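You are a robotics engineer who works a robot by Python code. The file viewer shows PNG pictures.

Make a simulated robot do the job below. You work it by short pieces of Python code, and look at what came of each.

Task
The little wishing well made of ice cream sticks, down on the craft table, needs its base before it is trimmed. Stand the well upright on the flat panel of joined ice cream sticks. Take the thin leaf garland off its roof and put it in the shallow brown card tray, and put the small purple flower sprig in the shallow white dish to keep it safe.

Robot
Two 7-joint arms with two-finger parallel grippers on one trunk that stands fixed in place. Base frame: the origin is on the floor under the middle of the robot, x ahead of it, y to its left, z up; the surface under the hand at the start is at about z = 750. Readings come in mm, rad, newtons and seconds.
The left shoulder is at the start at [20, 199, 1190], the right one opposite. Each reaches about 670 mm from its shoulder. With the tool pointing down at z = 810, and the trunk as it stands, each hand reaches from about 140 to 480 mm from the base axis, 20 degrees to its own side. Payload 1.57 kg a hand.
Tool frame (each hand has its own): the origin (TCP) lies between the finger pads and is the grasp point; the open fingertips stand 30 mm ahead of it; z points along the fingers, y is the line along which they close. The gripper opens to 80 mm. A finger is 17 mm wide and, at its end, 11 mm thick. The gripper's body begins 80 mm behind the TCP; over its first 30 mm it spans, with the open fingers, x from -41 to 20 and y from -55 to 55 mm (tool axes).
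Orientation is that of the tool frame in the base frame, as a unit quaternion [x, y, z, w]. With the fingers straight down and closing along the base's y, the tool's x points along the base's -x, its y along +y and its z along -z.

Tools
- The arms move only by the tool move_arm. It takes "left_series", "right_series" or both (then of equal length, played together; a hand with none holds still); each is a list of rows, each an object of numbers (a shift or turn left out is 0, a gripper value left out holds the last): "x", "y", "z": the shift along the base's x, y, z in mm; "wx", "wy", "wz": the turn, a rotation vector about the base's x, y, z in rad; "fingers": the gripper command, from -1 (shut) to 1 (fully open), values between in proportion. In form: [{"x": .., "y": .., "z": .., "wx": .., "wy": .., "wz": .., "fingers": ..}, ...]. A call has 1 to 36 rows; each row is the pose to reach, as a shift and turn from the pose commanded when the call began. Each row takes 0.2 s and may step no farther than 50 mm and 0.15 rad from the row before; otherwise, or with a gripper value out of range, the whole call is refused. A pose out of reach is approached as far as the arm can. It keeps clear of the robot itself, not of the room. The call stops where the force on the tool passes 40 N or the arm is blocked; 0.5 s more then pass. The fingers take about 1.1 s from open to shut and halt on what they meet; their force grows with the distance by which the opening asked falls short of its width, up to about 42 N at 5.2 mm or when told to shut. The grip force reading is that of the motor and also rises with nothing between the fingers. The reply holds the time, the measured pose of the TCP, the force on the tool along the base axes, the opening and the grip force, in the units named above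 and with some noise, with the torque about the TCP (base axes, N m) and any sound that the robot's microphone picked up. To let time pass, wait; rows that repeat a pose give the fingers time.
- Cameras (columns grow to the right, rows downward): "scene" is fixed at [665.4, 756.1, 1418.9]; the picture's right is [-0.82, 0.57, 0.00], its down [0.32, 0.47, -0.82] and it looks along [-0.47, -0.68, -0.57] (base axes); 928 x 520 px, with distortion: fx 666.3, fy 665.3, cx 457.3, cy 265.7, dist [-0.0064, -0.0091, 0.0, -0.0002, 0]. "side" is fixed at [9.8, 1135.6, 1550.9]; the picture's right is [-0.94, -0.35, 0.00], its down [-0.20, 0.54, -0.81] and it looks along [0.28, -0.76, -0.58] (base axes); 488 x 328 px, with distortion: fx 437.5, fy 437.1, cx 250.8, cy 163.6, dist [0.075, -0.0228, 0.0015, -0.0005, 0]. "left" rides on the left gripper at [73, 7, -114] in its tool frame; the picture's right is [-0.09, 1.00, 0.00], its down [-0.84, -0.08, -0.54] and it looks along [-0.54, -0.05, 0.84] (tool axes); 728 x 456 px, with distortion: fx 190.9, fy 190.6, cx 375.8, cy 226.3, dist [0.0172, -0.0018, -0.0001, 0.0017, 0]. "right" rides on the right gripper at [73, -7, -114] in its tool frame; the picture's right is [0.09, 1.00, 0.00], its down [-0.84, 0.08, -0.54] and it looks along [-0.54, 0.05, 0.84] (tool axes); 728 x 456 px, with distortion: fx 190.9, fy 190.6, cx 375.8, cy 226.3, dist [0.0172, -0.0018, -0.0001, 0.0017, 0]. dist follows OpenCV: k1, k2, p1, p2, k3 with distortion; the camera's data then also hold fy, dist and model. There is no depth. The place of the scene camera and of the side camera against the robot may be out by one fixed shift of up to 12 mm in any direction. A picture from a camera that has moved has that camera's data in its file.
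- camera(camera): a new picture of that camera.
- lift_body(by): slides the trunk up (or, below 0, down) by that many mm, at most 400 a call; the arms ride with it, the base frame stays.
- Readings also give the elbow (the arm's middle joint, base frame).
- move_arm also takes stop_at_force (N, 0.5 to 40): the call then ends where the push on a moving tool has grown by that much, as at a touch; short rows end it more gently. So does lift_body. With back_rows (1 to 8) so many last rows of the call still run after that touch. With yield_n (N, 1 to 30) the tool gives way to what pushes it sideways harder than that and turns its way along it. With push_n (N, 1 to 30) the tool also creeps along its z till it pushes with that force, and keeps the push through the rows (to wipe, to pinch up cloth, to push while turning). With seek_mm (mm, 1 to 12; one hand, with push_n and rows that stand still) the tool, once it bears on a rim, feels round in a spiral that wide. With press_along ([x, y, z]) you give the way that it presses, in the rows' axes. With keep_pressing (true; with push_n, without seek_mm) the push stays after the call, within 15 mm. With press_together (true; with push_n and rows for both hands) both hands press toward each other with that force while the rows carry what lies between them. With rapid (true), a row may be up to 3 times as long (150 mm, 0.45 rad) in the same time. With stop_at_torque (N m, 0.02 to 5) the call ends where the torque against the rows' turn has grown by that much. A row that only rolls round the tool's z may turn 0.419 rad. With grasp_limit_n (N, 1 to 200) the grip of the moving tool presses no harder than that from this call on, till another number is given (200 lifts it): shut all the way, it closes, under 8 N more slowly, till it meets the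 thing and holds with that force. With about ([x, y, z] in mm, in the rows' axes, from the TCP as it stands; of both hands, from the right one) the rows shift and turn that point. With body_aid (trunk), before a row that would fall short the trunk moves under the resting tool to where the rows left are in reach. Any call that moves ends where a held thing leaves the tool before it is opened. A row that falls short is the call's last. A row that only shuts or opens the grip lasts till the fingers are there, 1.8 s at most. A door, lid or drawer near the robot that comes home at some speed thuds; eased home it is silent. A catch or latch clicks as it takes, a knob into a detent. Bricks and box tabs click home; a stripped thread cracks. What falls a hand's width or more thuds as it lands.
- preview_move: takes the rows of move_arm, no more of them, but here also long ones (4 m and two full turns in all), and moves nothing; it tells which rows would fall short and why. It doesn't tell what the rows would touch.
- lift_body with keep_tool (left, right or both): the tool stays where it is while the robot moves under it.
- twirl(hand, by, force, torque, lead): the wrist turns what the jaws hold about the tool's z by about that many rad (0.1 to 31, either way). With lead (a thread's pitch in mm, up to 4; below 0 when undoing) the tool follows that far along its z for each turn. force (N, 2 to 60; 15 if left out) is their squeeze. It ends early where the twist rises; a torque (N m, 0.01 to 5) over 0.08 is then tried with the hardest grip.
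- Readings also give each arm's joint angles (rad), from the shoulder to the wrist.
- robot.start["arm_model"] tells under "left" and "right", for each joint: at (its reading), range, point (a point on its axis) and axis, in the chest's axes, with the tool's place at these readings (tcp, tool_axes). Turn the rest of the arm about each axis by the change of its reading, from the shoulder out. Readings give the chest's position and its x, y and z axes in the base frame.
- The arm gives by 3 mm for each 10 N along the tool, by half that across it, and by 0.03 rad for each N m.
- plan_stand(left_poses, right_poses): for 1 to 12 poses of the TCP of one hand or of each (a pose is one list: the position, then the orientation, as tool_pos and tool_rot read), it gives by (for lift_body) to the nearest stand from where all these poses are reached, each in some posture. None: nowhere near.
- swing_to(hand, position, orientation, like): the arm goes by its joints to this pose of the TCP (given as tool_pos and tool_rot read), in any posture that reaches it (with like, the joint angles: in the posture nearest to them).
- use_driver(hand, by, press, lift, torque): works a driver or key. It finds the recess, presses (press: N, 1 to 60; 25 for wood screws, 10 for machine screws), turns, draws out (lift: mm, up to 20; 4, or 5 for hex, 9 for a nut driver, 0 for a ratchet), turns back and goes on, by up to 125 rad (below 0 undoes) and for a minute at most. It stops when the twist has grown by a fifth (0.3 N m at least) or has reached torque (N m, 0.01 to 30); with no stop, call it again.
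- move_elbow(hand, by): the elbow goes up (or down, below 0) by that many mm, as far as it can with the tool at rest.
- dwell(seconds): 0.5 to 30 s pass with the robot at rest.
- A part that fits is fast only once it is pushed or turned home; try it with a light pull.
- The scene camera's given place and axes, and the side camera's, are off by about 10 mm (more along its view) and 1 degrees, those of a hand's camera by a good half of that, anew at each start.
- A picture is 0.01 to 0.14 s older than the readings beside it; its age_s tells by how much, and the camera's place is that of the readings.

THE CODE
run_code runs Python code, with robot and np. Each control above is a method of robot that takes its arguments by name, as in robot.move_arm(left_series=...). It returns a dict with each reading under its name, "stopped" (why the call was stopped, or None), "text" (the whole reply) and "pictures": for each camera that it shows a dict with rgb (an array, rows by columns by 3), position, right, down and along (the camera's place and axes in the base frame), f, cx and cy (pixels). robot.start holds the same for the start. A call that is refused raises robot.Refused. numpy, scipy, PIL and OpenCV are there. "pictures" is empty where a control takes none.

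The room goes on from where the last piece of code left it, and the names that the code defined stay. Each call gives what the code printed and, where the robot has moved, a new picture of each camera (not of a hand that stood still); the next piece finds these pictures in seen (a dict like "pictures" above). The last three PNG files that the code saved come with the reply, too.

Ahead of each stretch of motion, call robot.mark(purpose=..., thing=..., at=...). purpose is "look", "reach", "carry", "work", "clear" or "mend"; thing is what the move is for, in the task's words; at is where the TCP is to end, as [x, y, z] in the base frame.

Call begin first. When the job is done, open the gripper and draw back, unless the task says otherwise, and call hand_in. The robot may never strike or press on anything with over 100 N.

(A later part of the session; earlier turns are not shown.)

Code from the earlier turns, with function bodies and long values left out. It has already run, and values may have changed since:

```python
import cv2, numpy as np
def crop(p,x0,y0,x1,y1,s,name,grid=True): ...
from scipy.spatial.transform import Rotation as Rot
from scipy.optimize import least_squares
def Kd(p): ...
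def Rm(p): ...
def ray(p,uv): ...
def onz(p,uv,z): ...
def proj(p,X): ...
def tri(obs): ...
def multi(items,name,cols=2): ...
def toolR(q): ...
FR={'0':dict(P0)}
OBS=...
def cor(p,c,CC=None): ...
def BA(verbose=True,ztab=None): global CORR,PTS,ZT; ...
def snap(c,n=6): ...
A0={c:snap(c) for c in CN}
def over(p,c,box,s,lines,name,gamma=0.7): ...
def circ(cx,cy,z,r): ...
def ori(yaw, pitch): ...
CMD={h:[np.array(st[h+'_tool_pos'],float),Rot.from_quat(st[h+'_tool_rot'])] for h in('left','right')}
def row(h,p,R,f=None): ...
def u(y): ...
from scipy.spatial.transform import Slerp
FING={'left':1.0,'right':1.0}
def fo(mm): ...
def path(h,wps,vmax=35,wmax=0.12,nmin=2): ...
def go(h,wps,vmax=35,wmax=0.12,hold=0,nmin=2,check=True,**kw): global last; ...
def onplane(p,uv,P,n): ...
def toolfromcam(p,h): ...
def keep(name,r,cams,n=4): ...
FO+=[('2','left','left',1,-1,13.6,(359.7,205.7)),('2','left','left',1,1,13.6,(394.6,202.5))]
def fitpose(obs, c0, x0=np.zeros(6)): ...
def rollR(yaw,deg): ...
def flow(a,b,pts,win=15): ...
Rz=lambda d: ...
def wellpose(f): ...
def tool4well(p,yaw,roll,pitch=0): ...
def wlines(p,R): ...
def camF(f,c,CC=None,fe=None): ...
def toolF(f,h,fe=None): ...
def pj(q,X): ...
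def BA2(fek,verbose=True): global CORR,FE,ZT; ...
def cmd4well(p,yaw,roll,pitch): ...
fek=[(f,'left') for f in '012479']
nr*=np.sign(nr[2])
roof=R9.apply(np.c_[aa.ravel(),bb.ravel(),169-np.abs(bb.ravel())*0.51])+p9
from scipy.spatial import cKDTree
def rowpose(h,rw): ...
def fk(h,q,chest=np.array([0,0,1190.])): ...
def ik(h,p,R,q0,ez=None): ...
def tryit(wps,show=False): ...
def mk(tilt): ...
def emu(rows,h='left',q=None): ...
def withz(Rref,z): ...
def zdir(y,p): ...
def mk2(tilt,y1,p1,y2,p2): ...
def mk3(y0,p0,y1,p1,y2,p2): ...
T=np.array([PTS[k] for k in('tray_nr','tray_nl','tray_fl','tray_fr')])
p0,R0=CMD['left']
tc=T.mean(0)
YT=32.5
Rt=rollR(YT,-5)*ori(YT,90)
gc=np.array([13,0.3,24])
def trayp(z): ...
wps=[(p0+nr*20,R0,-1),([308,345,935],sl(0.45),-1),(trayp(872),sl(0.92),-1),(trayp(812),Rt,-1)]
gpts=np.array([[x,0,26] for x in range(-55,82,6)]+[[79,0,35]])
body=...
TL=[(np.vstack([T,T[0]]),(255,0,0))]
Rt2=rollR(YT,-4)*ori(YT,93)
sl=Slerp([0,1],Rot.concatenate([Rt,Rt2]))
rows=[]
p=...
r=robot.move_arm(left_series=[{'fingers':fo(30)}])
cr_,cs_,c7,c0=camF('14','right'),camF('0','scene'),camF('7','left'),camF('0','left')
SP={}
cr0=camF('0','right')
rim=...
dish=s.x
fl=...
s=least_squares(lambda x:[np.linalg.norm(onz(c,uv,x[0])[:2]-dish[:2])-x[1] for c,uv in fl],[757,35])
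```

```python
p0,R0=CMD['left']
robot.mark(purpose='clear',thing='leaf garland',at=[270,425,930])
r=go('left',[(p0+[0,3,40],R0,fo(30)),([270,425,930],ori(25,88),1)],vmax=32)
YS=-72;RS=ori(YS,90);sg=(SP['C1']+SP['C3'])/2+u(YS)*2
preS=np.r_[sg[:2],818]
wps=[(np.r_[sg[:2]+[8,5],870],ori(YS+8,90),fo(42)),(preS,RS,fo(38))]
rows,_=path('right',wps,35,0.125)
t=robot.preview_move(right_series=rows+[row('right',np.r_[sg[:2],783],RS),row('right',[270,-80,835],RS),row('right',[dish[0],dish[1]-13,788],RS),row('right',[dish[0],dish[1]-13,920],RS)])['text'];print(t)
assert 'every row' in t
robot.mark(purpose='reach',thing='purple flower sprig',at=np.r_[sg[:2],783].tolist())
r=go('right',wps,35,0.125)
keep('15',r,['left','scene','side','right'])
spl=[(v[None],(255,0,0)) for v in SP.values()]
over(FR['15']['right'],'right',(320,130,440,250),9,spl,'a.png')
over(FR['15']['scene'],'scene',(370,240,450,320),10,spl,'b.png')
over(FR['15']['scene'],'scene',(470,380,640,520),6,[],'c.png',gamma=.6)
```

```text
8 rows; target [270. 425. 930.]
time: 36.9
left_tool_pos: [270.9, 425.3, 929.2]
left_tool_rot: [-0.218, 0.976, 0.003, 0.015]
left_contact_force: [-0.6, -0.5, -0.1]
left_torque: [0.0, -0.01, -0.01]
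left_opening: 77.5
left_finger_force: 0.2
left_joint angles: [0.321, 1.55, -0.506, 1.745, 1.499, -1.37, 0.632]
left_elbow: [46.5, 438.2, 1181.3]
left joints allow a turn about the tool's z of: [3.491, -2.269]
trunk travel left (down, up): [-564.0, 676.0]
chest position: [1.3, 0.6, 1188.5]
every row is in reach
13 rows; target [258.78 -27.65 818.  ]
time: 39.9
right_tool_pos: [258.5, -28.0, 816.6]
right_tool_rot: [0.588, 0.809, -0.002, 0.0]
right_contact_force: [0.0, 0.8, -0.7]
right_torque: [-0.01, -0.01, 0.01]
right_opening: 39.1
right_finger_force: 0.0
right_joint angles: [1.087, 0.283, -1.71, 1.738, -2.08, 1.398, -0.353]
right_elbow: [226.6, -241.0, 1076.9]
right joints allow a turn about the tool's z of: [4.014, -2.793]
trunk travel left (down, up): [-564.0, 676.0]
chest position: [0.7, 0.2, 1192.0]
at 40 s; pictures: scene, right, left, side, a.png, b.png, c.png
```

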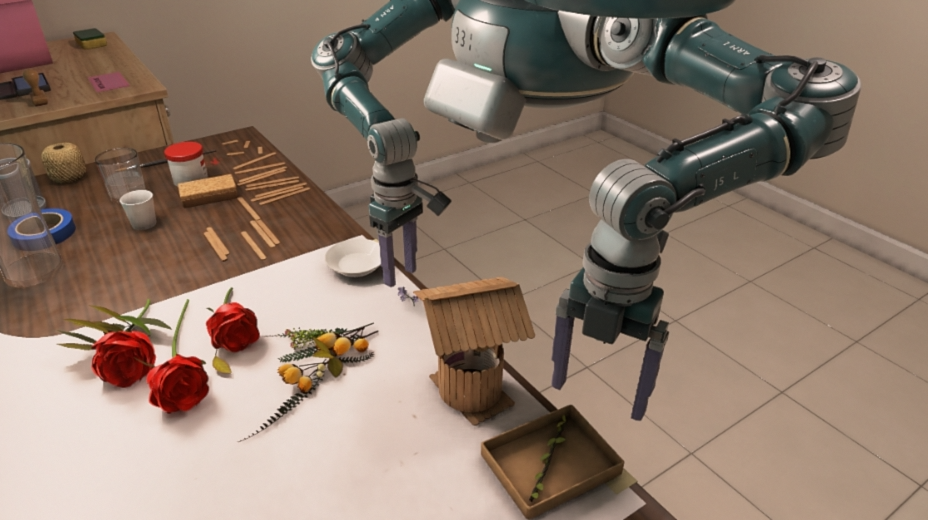

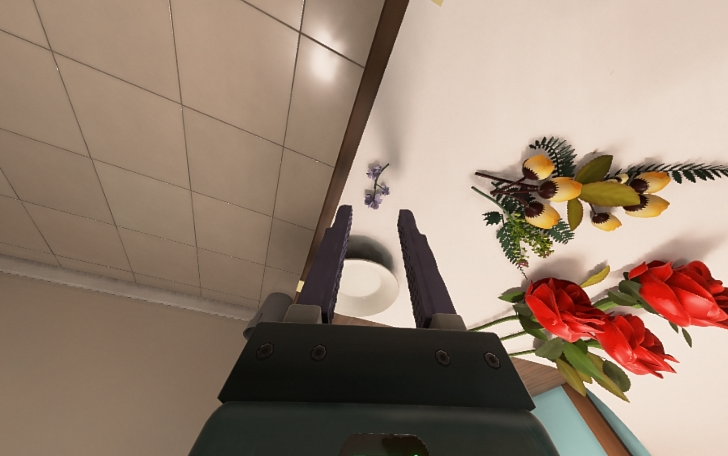

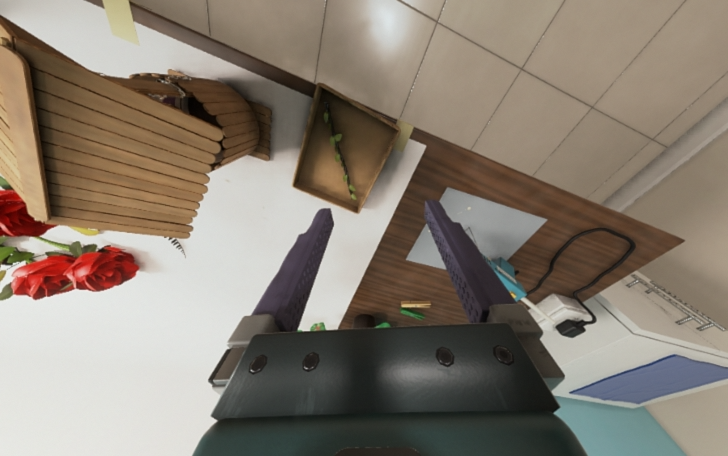

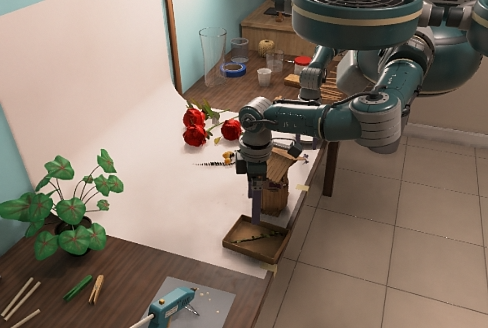

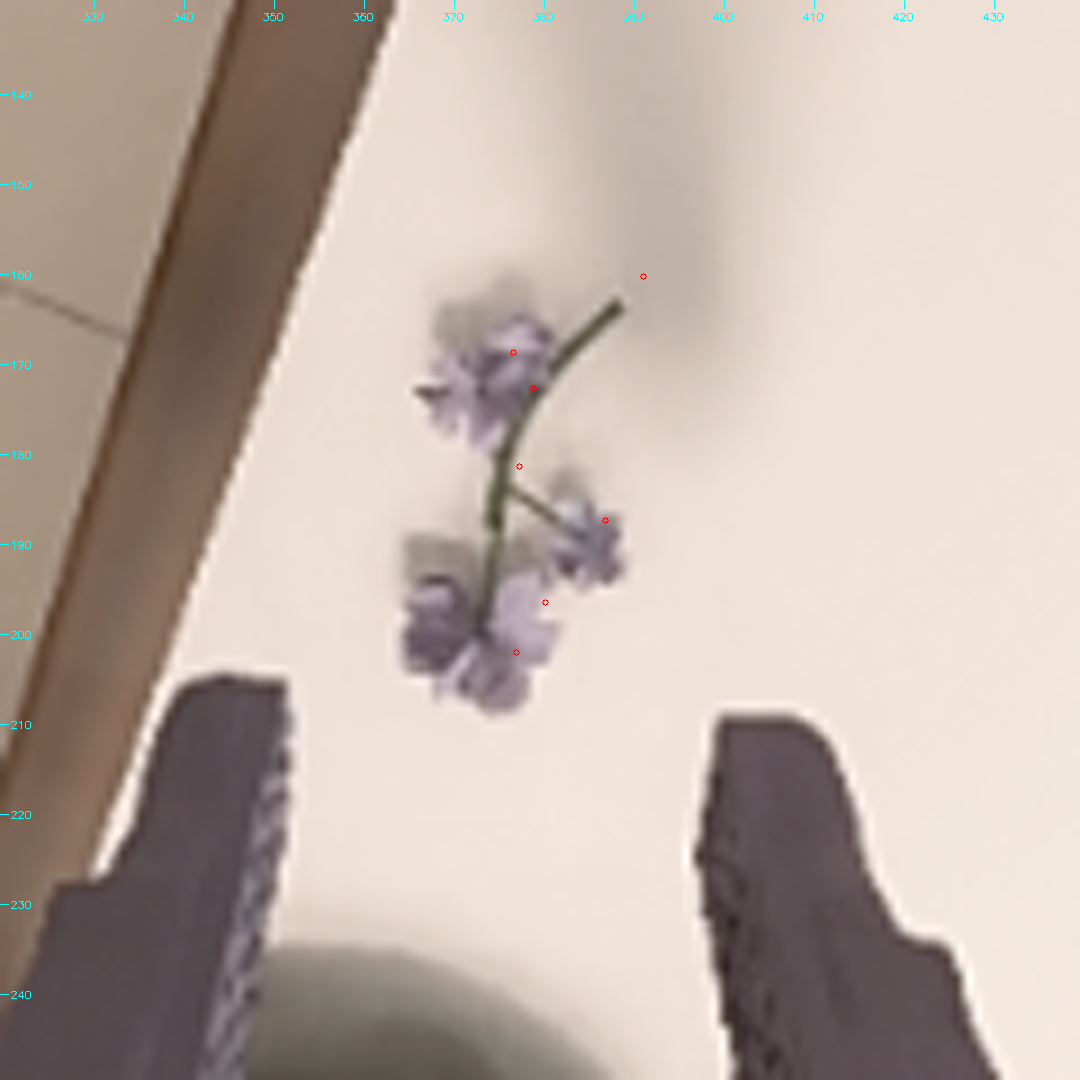

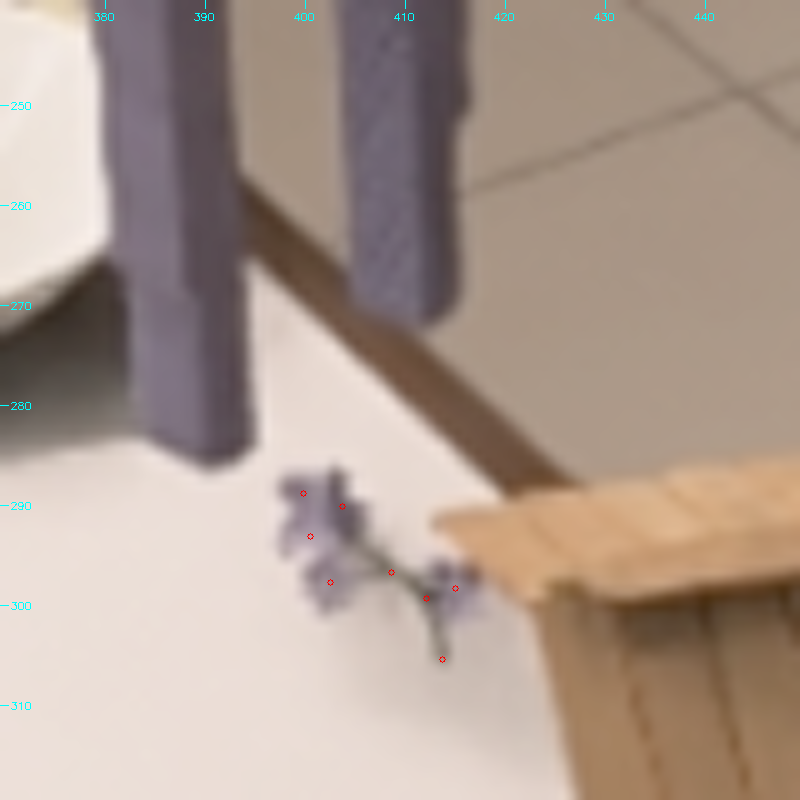

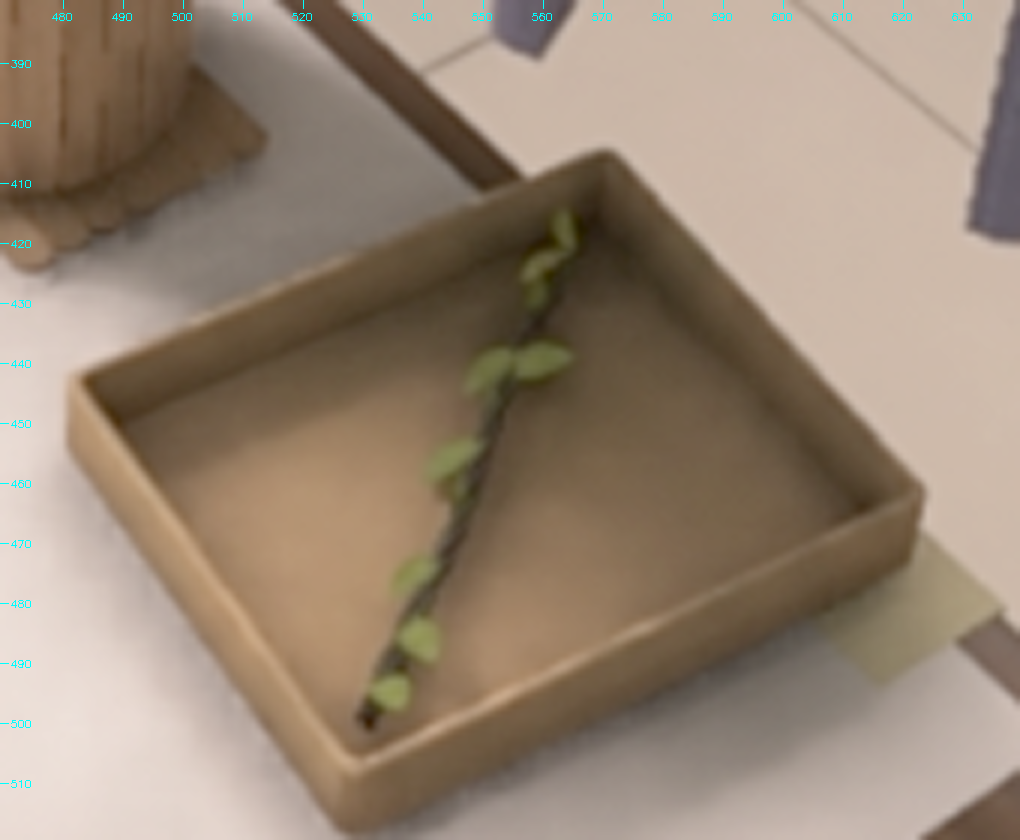

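```python
OBS['stem_end'][('15','right')]=(388.5,163.3)
OBS['spJ']={('0','right'):(349,93),('0','scene'):(408.5,296.5),('0','left'):(173.3,163),('15','right'):(375.2,183)}
FO+=[('15','right','right',1,-1,19.5,(351.4,205)),('15','right','right',1,1,19.5,(399.5,209.3)),('15','right','right',-1,1,19.5,(396.6,224.5))]
fek+=[('0','right'),('15','right')];BA2(fek,False)
c15=camF('15','right');t15,R15=toolF('15','right')
hd=[R15.T@(onz(c15,uv,757.5)-t15) for uv in[(364.3,199.5),(382,199),(373,200)]];print(np.array(hd),R15.T@(PTS['stem_end']-t15),t15,ZT)
off=np.array([hd[2][0],(hd[0][1]+hd[1][1])/2,0]);print(off);assert np.linalg.norm(off)<6
gS=preS+RS.apply(off);gS[2]=preS[2]-(t15[2]-(ZT+31.3));print(gS)
rows=[row('right',preS+(gS-preS)*[min(1,1.6*f),min(1,1.6*f),f],RS,fo(34)) for f in(.13,.27,.41,.55,.69,.82,.92,.97,1)]
robot.mark(purpose='reach',thing='purple flower sprig',at=gS.tolist())
r=robot.move_arm(right_series=rows,stop_at_force=2);print(r['right_tool_pos'],r['right_contact_force'],r['stopped'])
CMD['right']=[np.array(r['right_tool_pos']) if r['stopped'] else gS,RS]
if r['right_tool_pos'][2]<786:
    r=robot.move_arm(right_series=[{'fingers':-1}],grasp_limit_n=3);FING['right']=-1;print(r['right_opening'],r['right_finger_force'],r['stopped'])
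keep('16',r,['scene','right'])
over(FR['16']['right'],'right',(320,140,440,260),9,[],'a.png')
over(FR['16']['scene'],'scene',(370,250,450,330),10,[],'b.png')
```

```text
{'scene': (array([ -6.2,   0.7, -12.6]), array([-0.15, -0.42, -0.18])), 'side': (array([-7.4, -9.7,  8.6]), array([0.17, 0.23, 0.19])), 'left': (array([-2.4, -3.9, -3.1]), array([-0.19,  0.26, -0.25])), 'right': (array([ 0.4, -4.1, -6.8]), array([0.53, 0.07, 0.46]))} [751.53   7.94  28.04]
{('0', 'left'): (array([ 0.5,  0.2, -0.1]), array([-0.06,  0.26,  0.03])), ('1', 'left'): (array([-0.6, -0.6,  0.3]), array([-0.04, -0.06, -0.02])), ('2', 'left'): (array([-0.1, -0.5, -0.2]), array([-0.03, -0.11,  0.04])), ('4', 'left'): (array([-0. , -0.2, -0.3]), array([-0.02, -0.07, -0.  ])), ('7', 'left'): (array([ 0.4,  0. , -0.6]), array([ 0.12, -0.01,  0.1 ])), ('9', 'left'): (array([-1.1, -0.1,  0.1]), array([-0.05,  0.  , -0.09])), ('0', 'right'): (array([-0.1,  0. ,  0.5]), array([-0.06,  0.05,  0.02])), ('15', 'right'): (array([ 0.3,  1.4, -0.1]), array([ 0.06, -0.03, -0.01]))}
well 4 [473.02 399.91 753.67] [-2.54 -0.13 12.59]
well 7 [289.56 222.12 765.14] [  4.25   0.75 -18.48]
well 9 [291.43 220.43 756.15] [ -0.13   0.24 -18.96]
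[[ -0.77 -10.8   60.58]
 [  1.29   6.99  60.53]
 [ -0.57  -1.99  60.56]] [36.06  9.87 65.66] [259.47 -27.16 818.05] 751.5337814059567
[-0.57 -1.91  0.  ]
[257.14 -28.79 782.78]
[257.0, -29.7, 782.7] [0.4, -0.2, 0.7] None
13.0 1.0 None
at 45 s; pictures: scene, right, side, a.png, b.png
```

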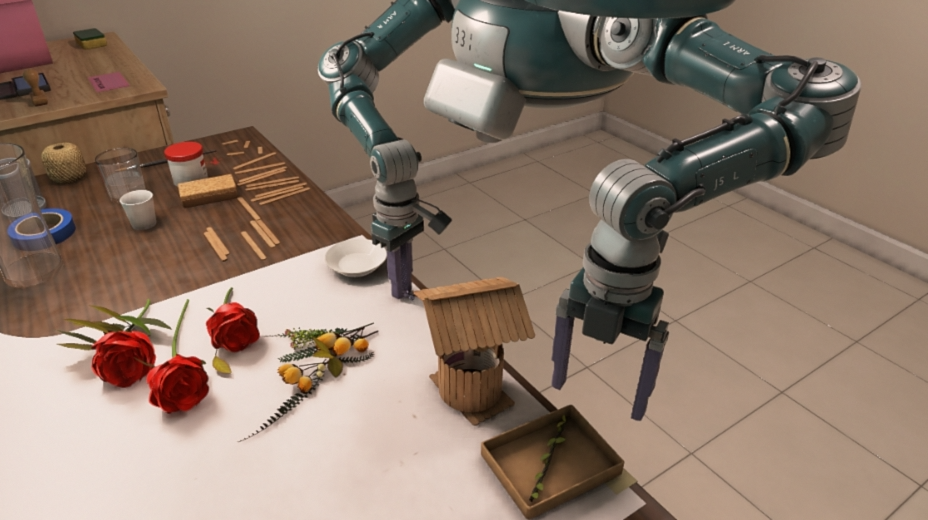

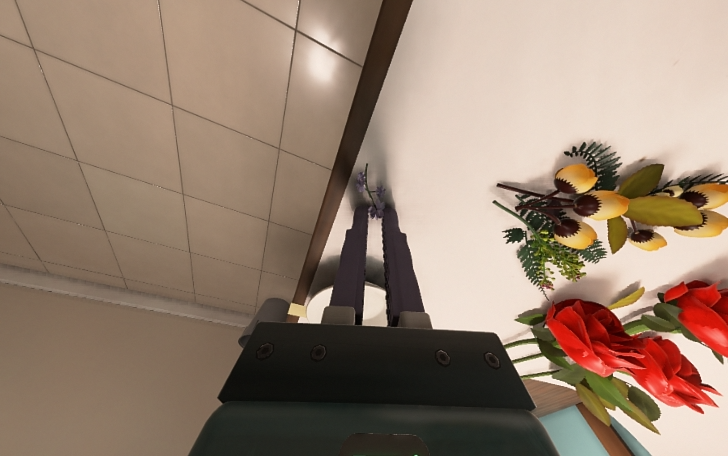

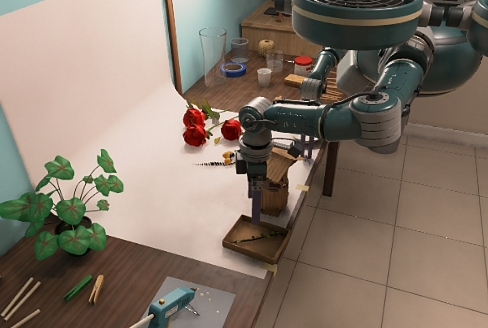

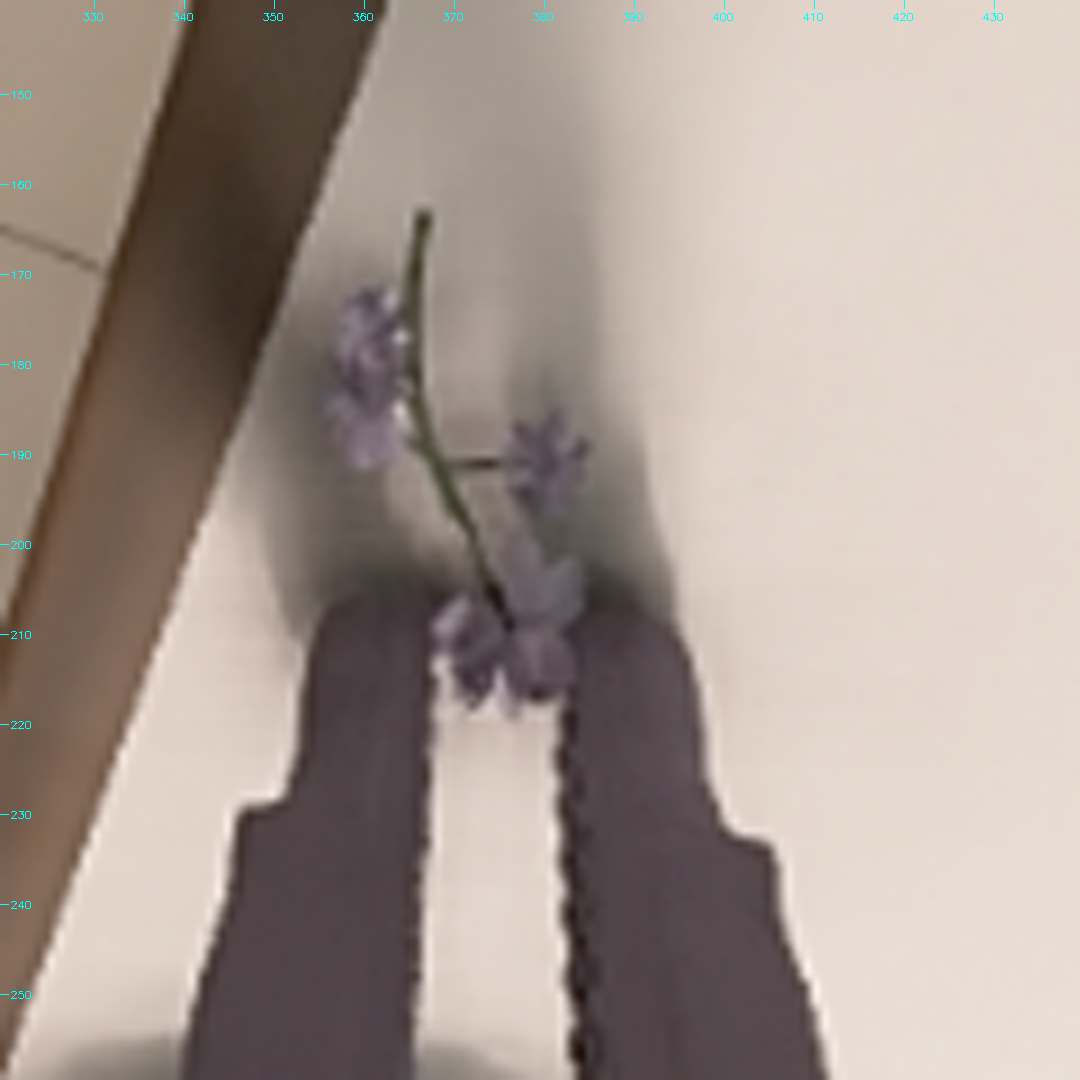

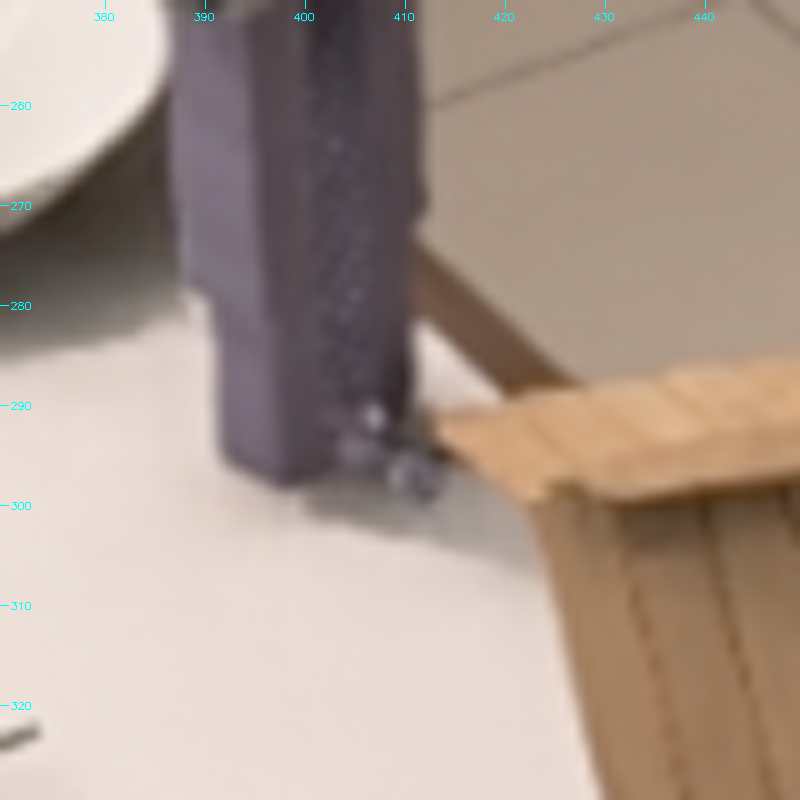

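```python
r=robot.dwell(seconds=0.5);print(r['right_opening'],r['right_finger_force'],r['stopped'])
keep('17',r,['right']);over(FR['17']['right'],'right',(320,140,440,260),7,[],'a.png')
dS=np.r_[dish[:2],0]-RS.apply([15,-3,0]);print(dS)
if r['right_opening']>8 and r['right_finger_force']>1.8:
    robot.mark(purpose='carry',thing='purple flower sprig into the white dish',at=[dS[0],dS[1],790])
    r=go('right',[(gS+[2,-6,30],RS,None)],vmax=12)
    keep('18',r,['scene','right'])
    over(FR['18']['right'],'right',(300,140,440,330),6,[(circ(*dish),(255,0,0))],'b.png')
    over(FR['18']['scene'],'scene',(315,225,450,320),8,[(circ(*dish),(255,0,0)),(circ(dish[0],dish[1],758,31),(0,255,0))],'c.png')
```

```text
12.0 1.9 None
[ 290.49 -154.08    0.  ]
4 rows; target [259.14 -34.79 812.78]
time: 46.6
right_tool_pos: [260.1, -34.9, 813.1]
right_tool_rot: [0.587, 0.809, 0.003, 0.0]
right_contact_force: [-0.3, -0.7, -0.7]
right_torque: [0.0, 0.03, -0.01]
right_opening: 11.9
right_finger_force: 3.0
right_joint angles: [1.082, 0.319, -1.717, 1.756, -2.094, 1.377, -0.363]
right_elbow: [223.8, -248.6, 1076.3]
right joints allow a turn about the tool's z of: [4.014, -2.793]
trunk travel left (down, up): [-564.0, 676.0]
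chest position: [0.7, 0.2, 1192.0]
at 47 s; pictures: scene, right, side, a.png, b.png, c.png
```

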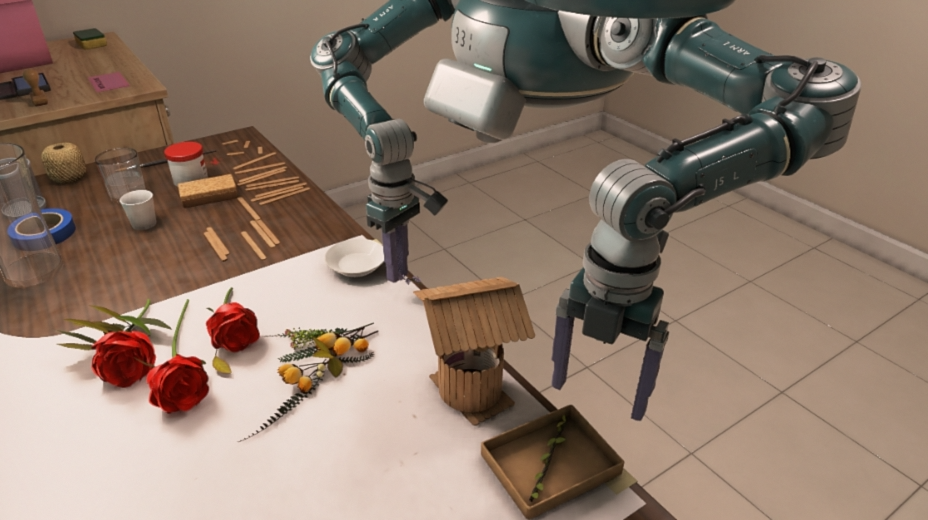

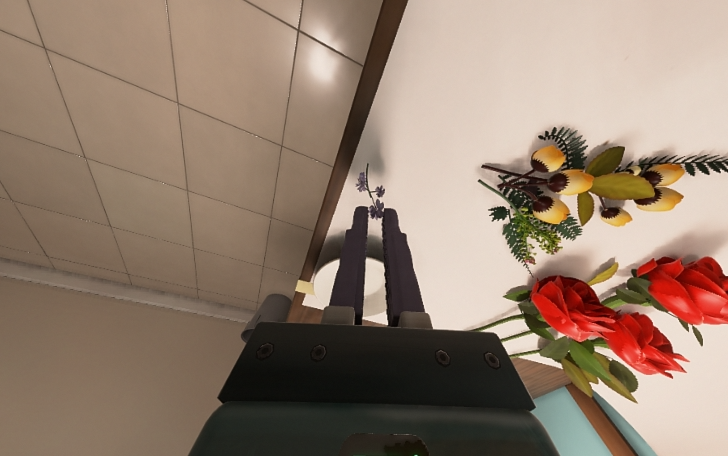

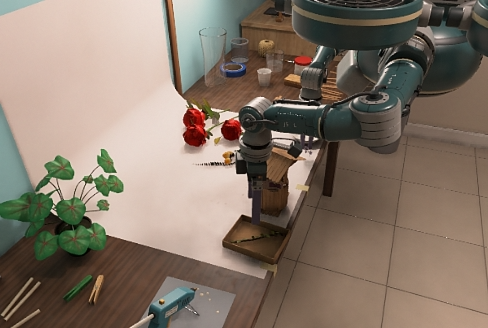

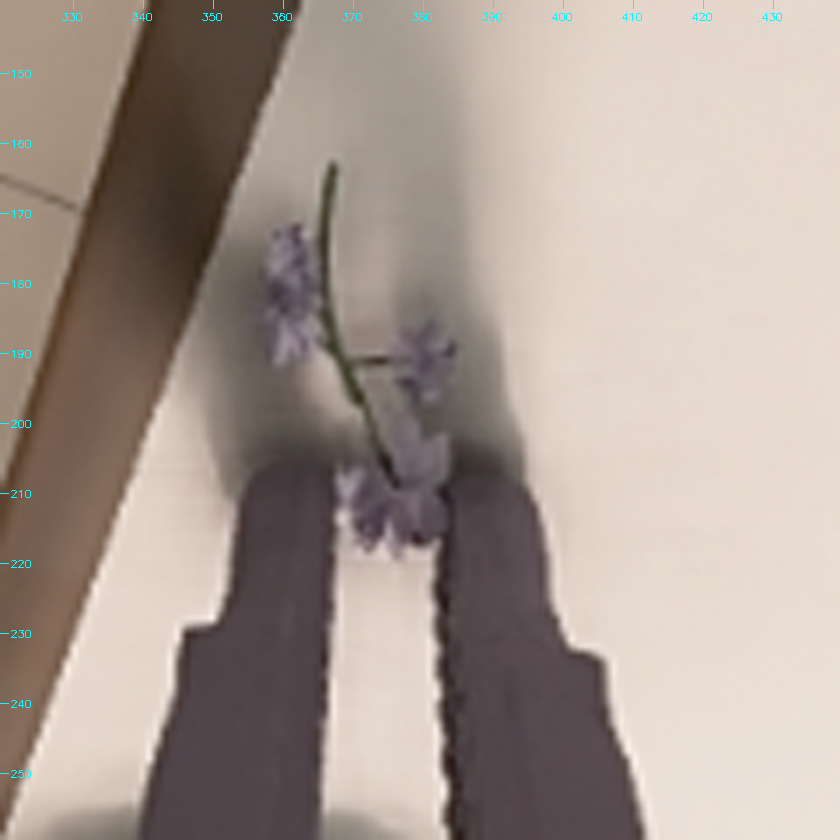

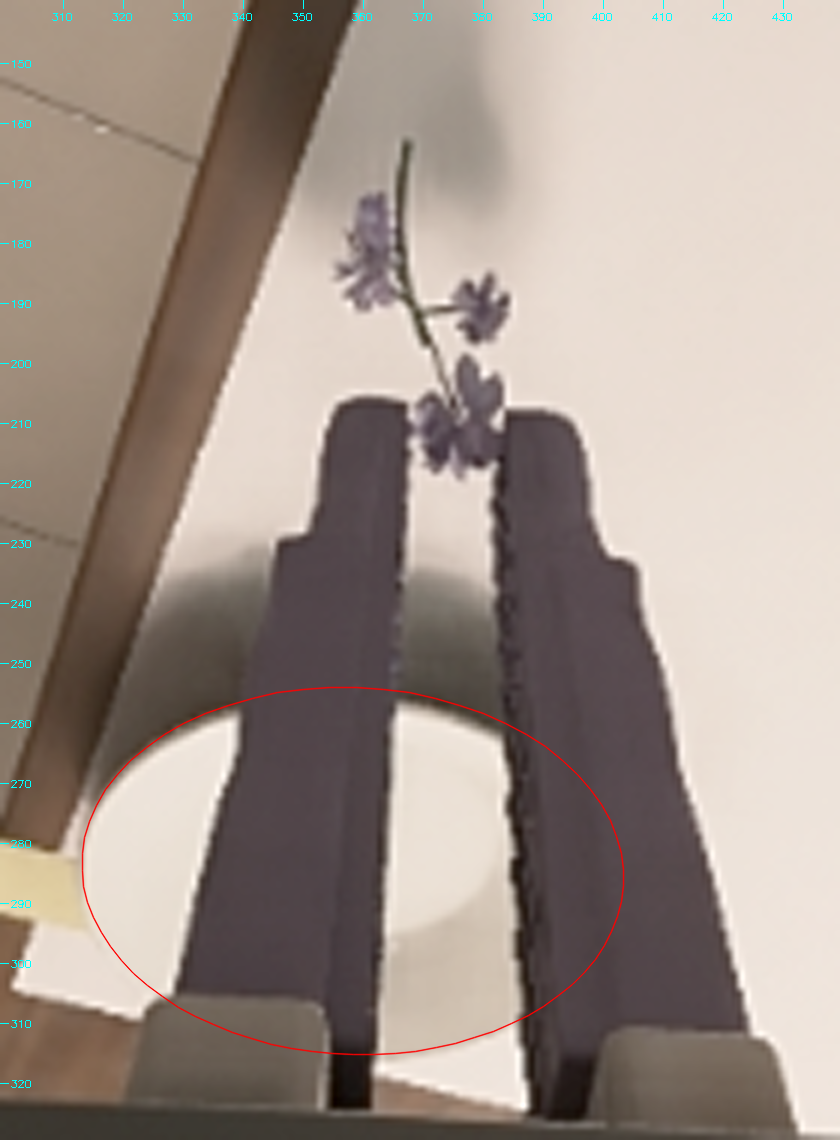

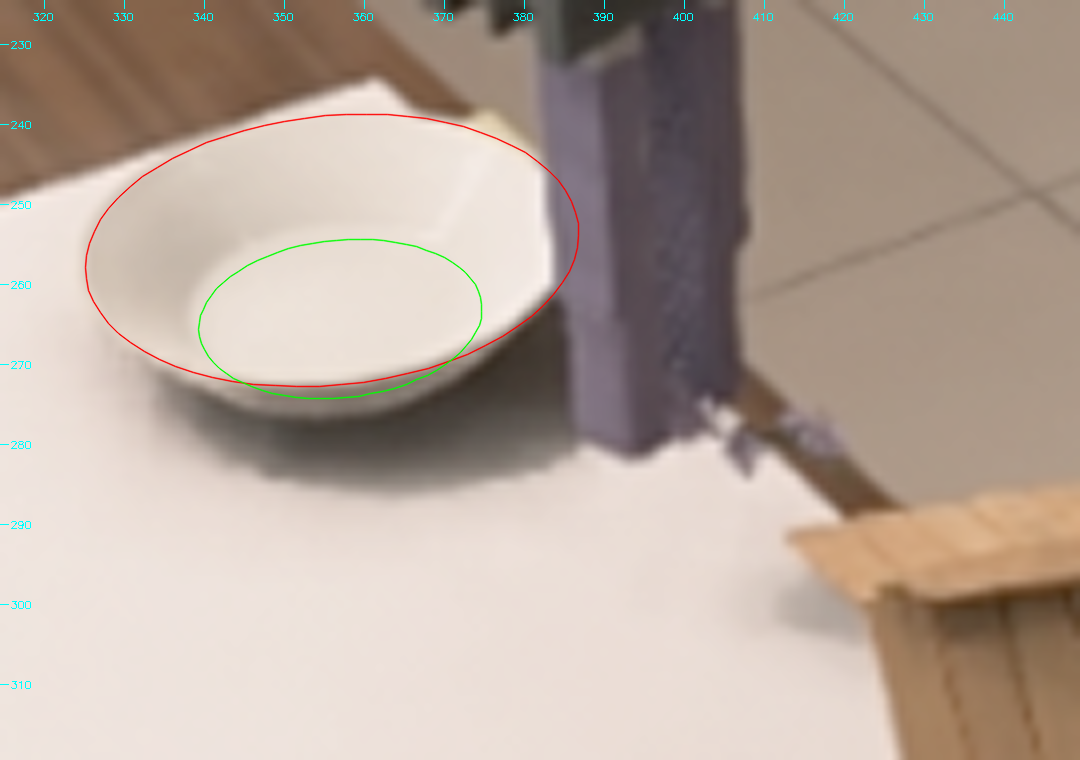

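```python
dS=np.array([283.3,-142.3,0])-RS.apply([12.5,-1.5,0])
robot.mark(purpose='carry',thing='purple flower sprig into the white dish',at=[dS[0],dS[1],792])
r=go('right',[([268,-70,827],RS,None),([dS[0]-3,dS[1]+14,823],RS,None),([dS[0],dS[1],802],RS,None)],vmax=20)
keep('19',r,['scene','right','side'])
L=[(circ(283.3,-142.3,777,53),(255,0,0)),(circ(283.3,-142.3,759,31.5),(0,255,0))]
over(FR['19']['right'],'right',(295,120,455,280),7,L,'b.png',gamma=2)
over(FR['19']['scene'],'scene',(315,225,400,290),12,L,'c.png',gamma=1.5)
```

```text
10 rows; target [ 288.59 -153.72  802.  ]
time: 49.0
right_tool_pos: [288.7, -154.3, 800.7]
right_tool_rot: [0.587, 0.809, 0.0, 0.0]
right_contact_force: [0.2, 0.0, 0.0]
right_torque: [-0.02, 0.0, -0.04]
right_opening: 11.9
right_finger_force: 2.9
right_joint angles: [1.096, 0.717, -1.721, 1.81, -2.053, 1.229, -0.681]
right_elbow: [195.1, -338.0, 1096.9]
right joints allow a turn about the tool's z of: [4.363, -2.443]
trunk travel left (down, up): [-564.0, 676.0]
chest position: [0.7, 0.2, 1192.0]
at 49 s; pictures: scene, right, side, b.png, c.png
```

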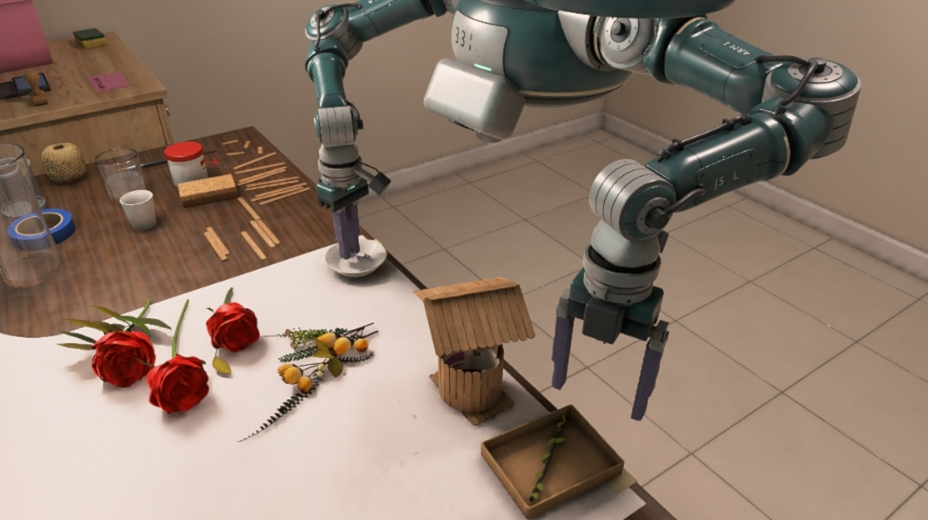

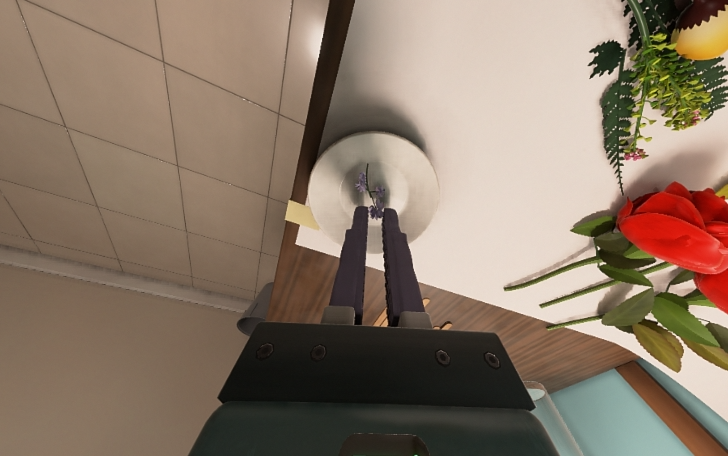

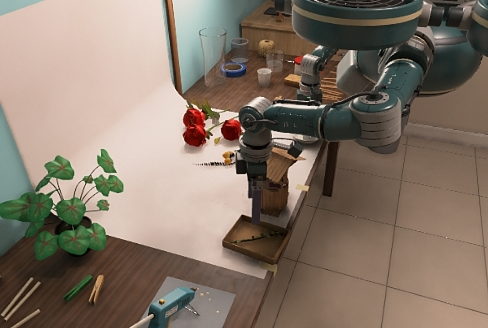

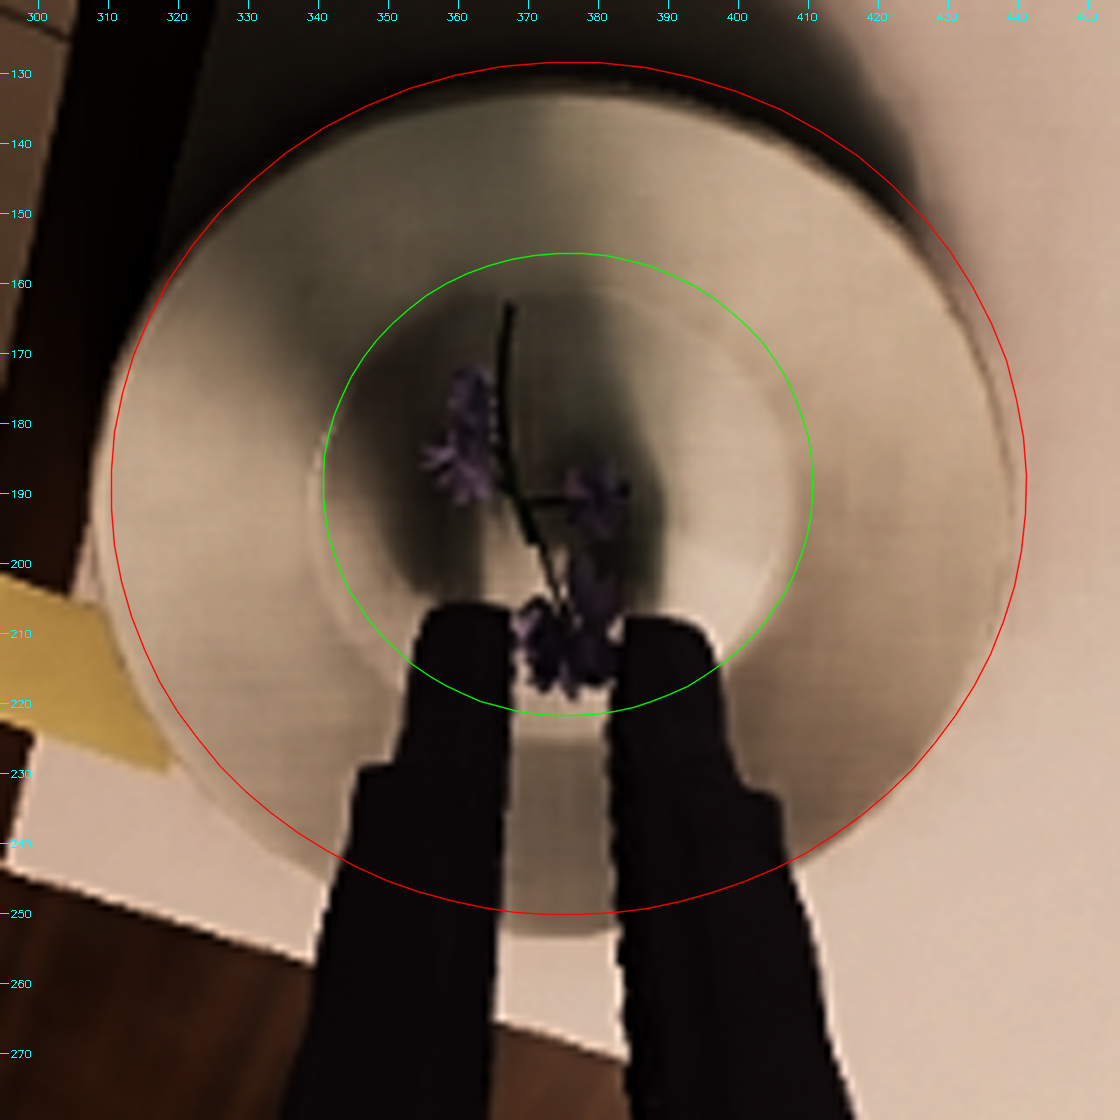

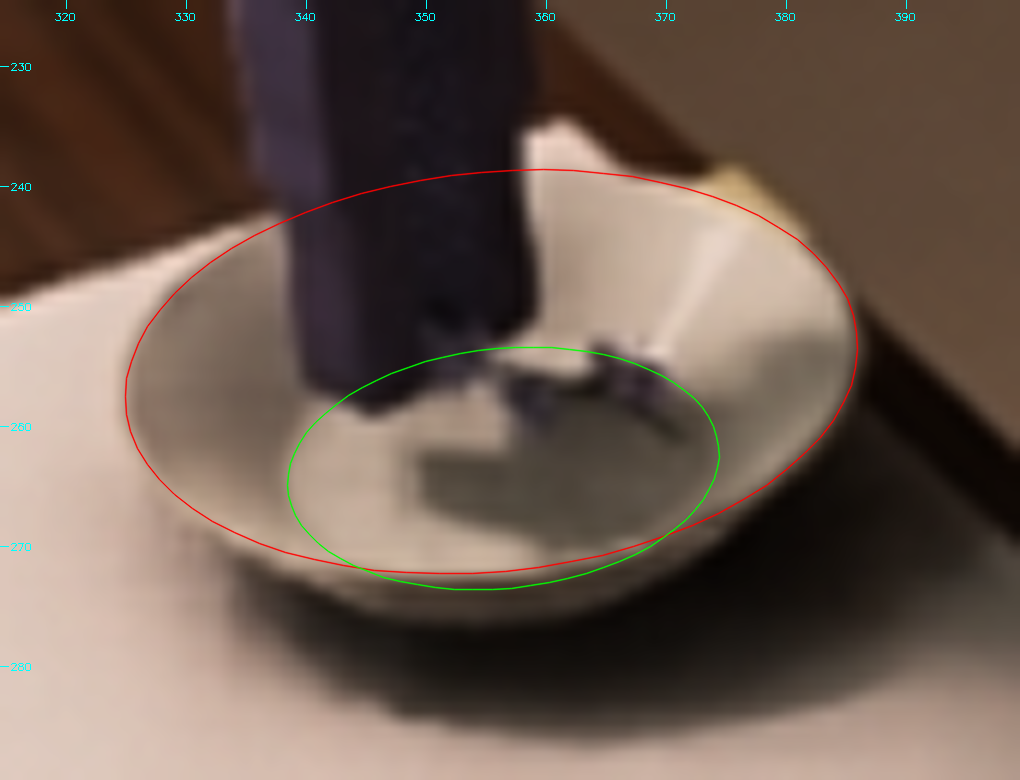

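```python
p0=CMD['right'][0];pe=p0+RS.apply([-1.5,-1.5,0]);pe[2]=793
robot.mark(purpose='carry',thing='purple flower sprig into the white dish',at=pe.tolist())
r=robot.move_arm(right_series=[row('right',p0+(pe-p0)*f,RS) for f in(.35,.65,.87,1)],stop_at_force=1.5);print(r['right_tool_pos'],r['right_contact_force'],r['stopped'])
CMD['right']=[np.array(r['right_tool_pos']) if r['stopped'] else pe,RS]
up=np.array([275,-170,925.])
robot.mark(purpose='clear',thing='purple flower sprig',at=up.tolist())
r=robot.move_arm(right_series=[{'fingers':fo(28)}]);FING['right']=fo(28);print(r['right_opening'],r['right_contact_force'],r['stopped'])
keep('20',r,['right']);over(FR['20']['right'],'right',(295,120,455,280),5,[],'a.png',gamma=1)
assert r['right_opening']>24
p0=CMD['right'][0]
r=go('right',[(p0+[0,0,40],RS,fo(28)),(up,RS,1)],vmax=30)
keep('21',r,['scene','right','left','side'])
over(FR['21']['right'],'right',(330,90,450,210),7,[],'b.png',gamma=1)
over(FR['21']['scene'],'scene',(310,220,640,520),4,[],'c.png',gamma=.8)
```

```text
[288.2, -156.0, 792.4] [-1.4, 0.7, -0.2] None
27.8 [0.0, 0.2, -0.9] None
7 rows; target [ 275. -170.  925.]
time: 52.8
right_tool_pos: [275.2, -171.4, 925.8]
right_tool_rot: [0.587, 0.81, 0.0, 0.0]
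right_contact_force: [-0.6, -0.3, 0.3]
right_torque: [-0.03, 0.01, 0.01]
right_opening: 79.9
right_finger_force: 0.0
right_joint angles: [1.342, 0.913, -1.557, 2.162, -1.778, 1.51, -0.634]
right_elbow: [182.3, -373.3, 1152.9]
right joints allow a turn about the tool's z of: [3.665, -2.269]
trunk travel left (down, up): [-564.0, 676.0]
chest position: [0.7, 0.2, 1192.0]
at 53 s; pictures: scene, right, side, a.png, b.png, c.png
```

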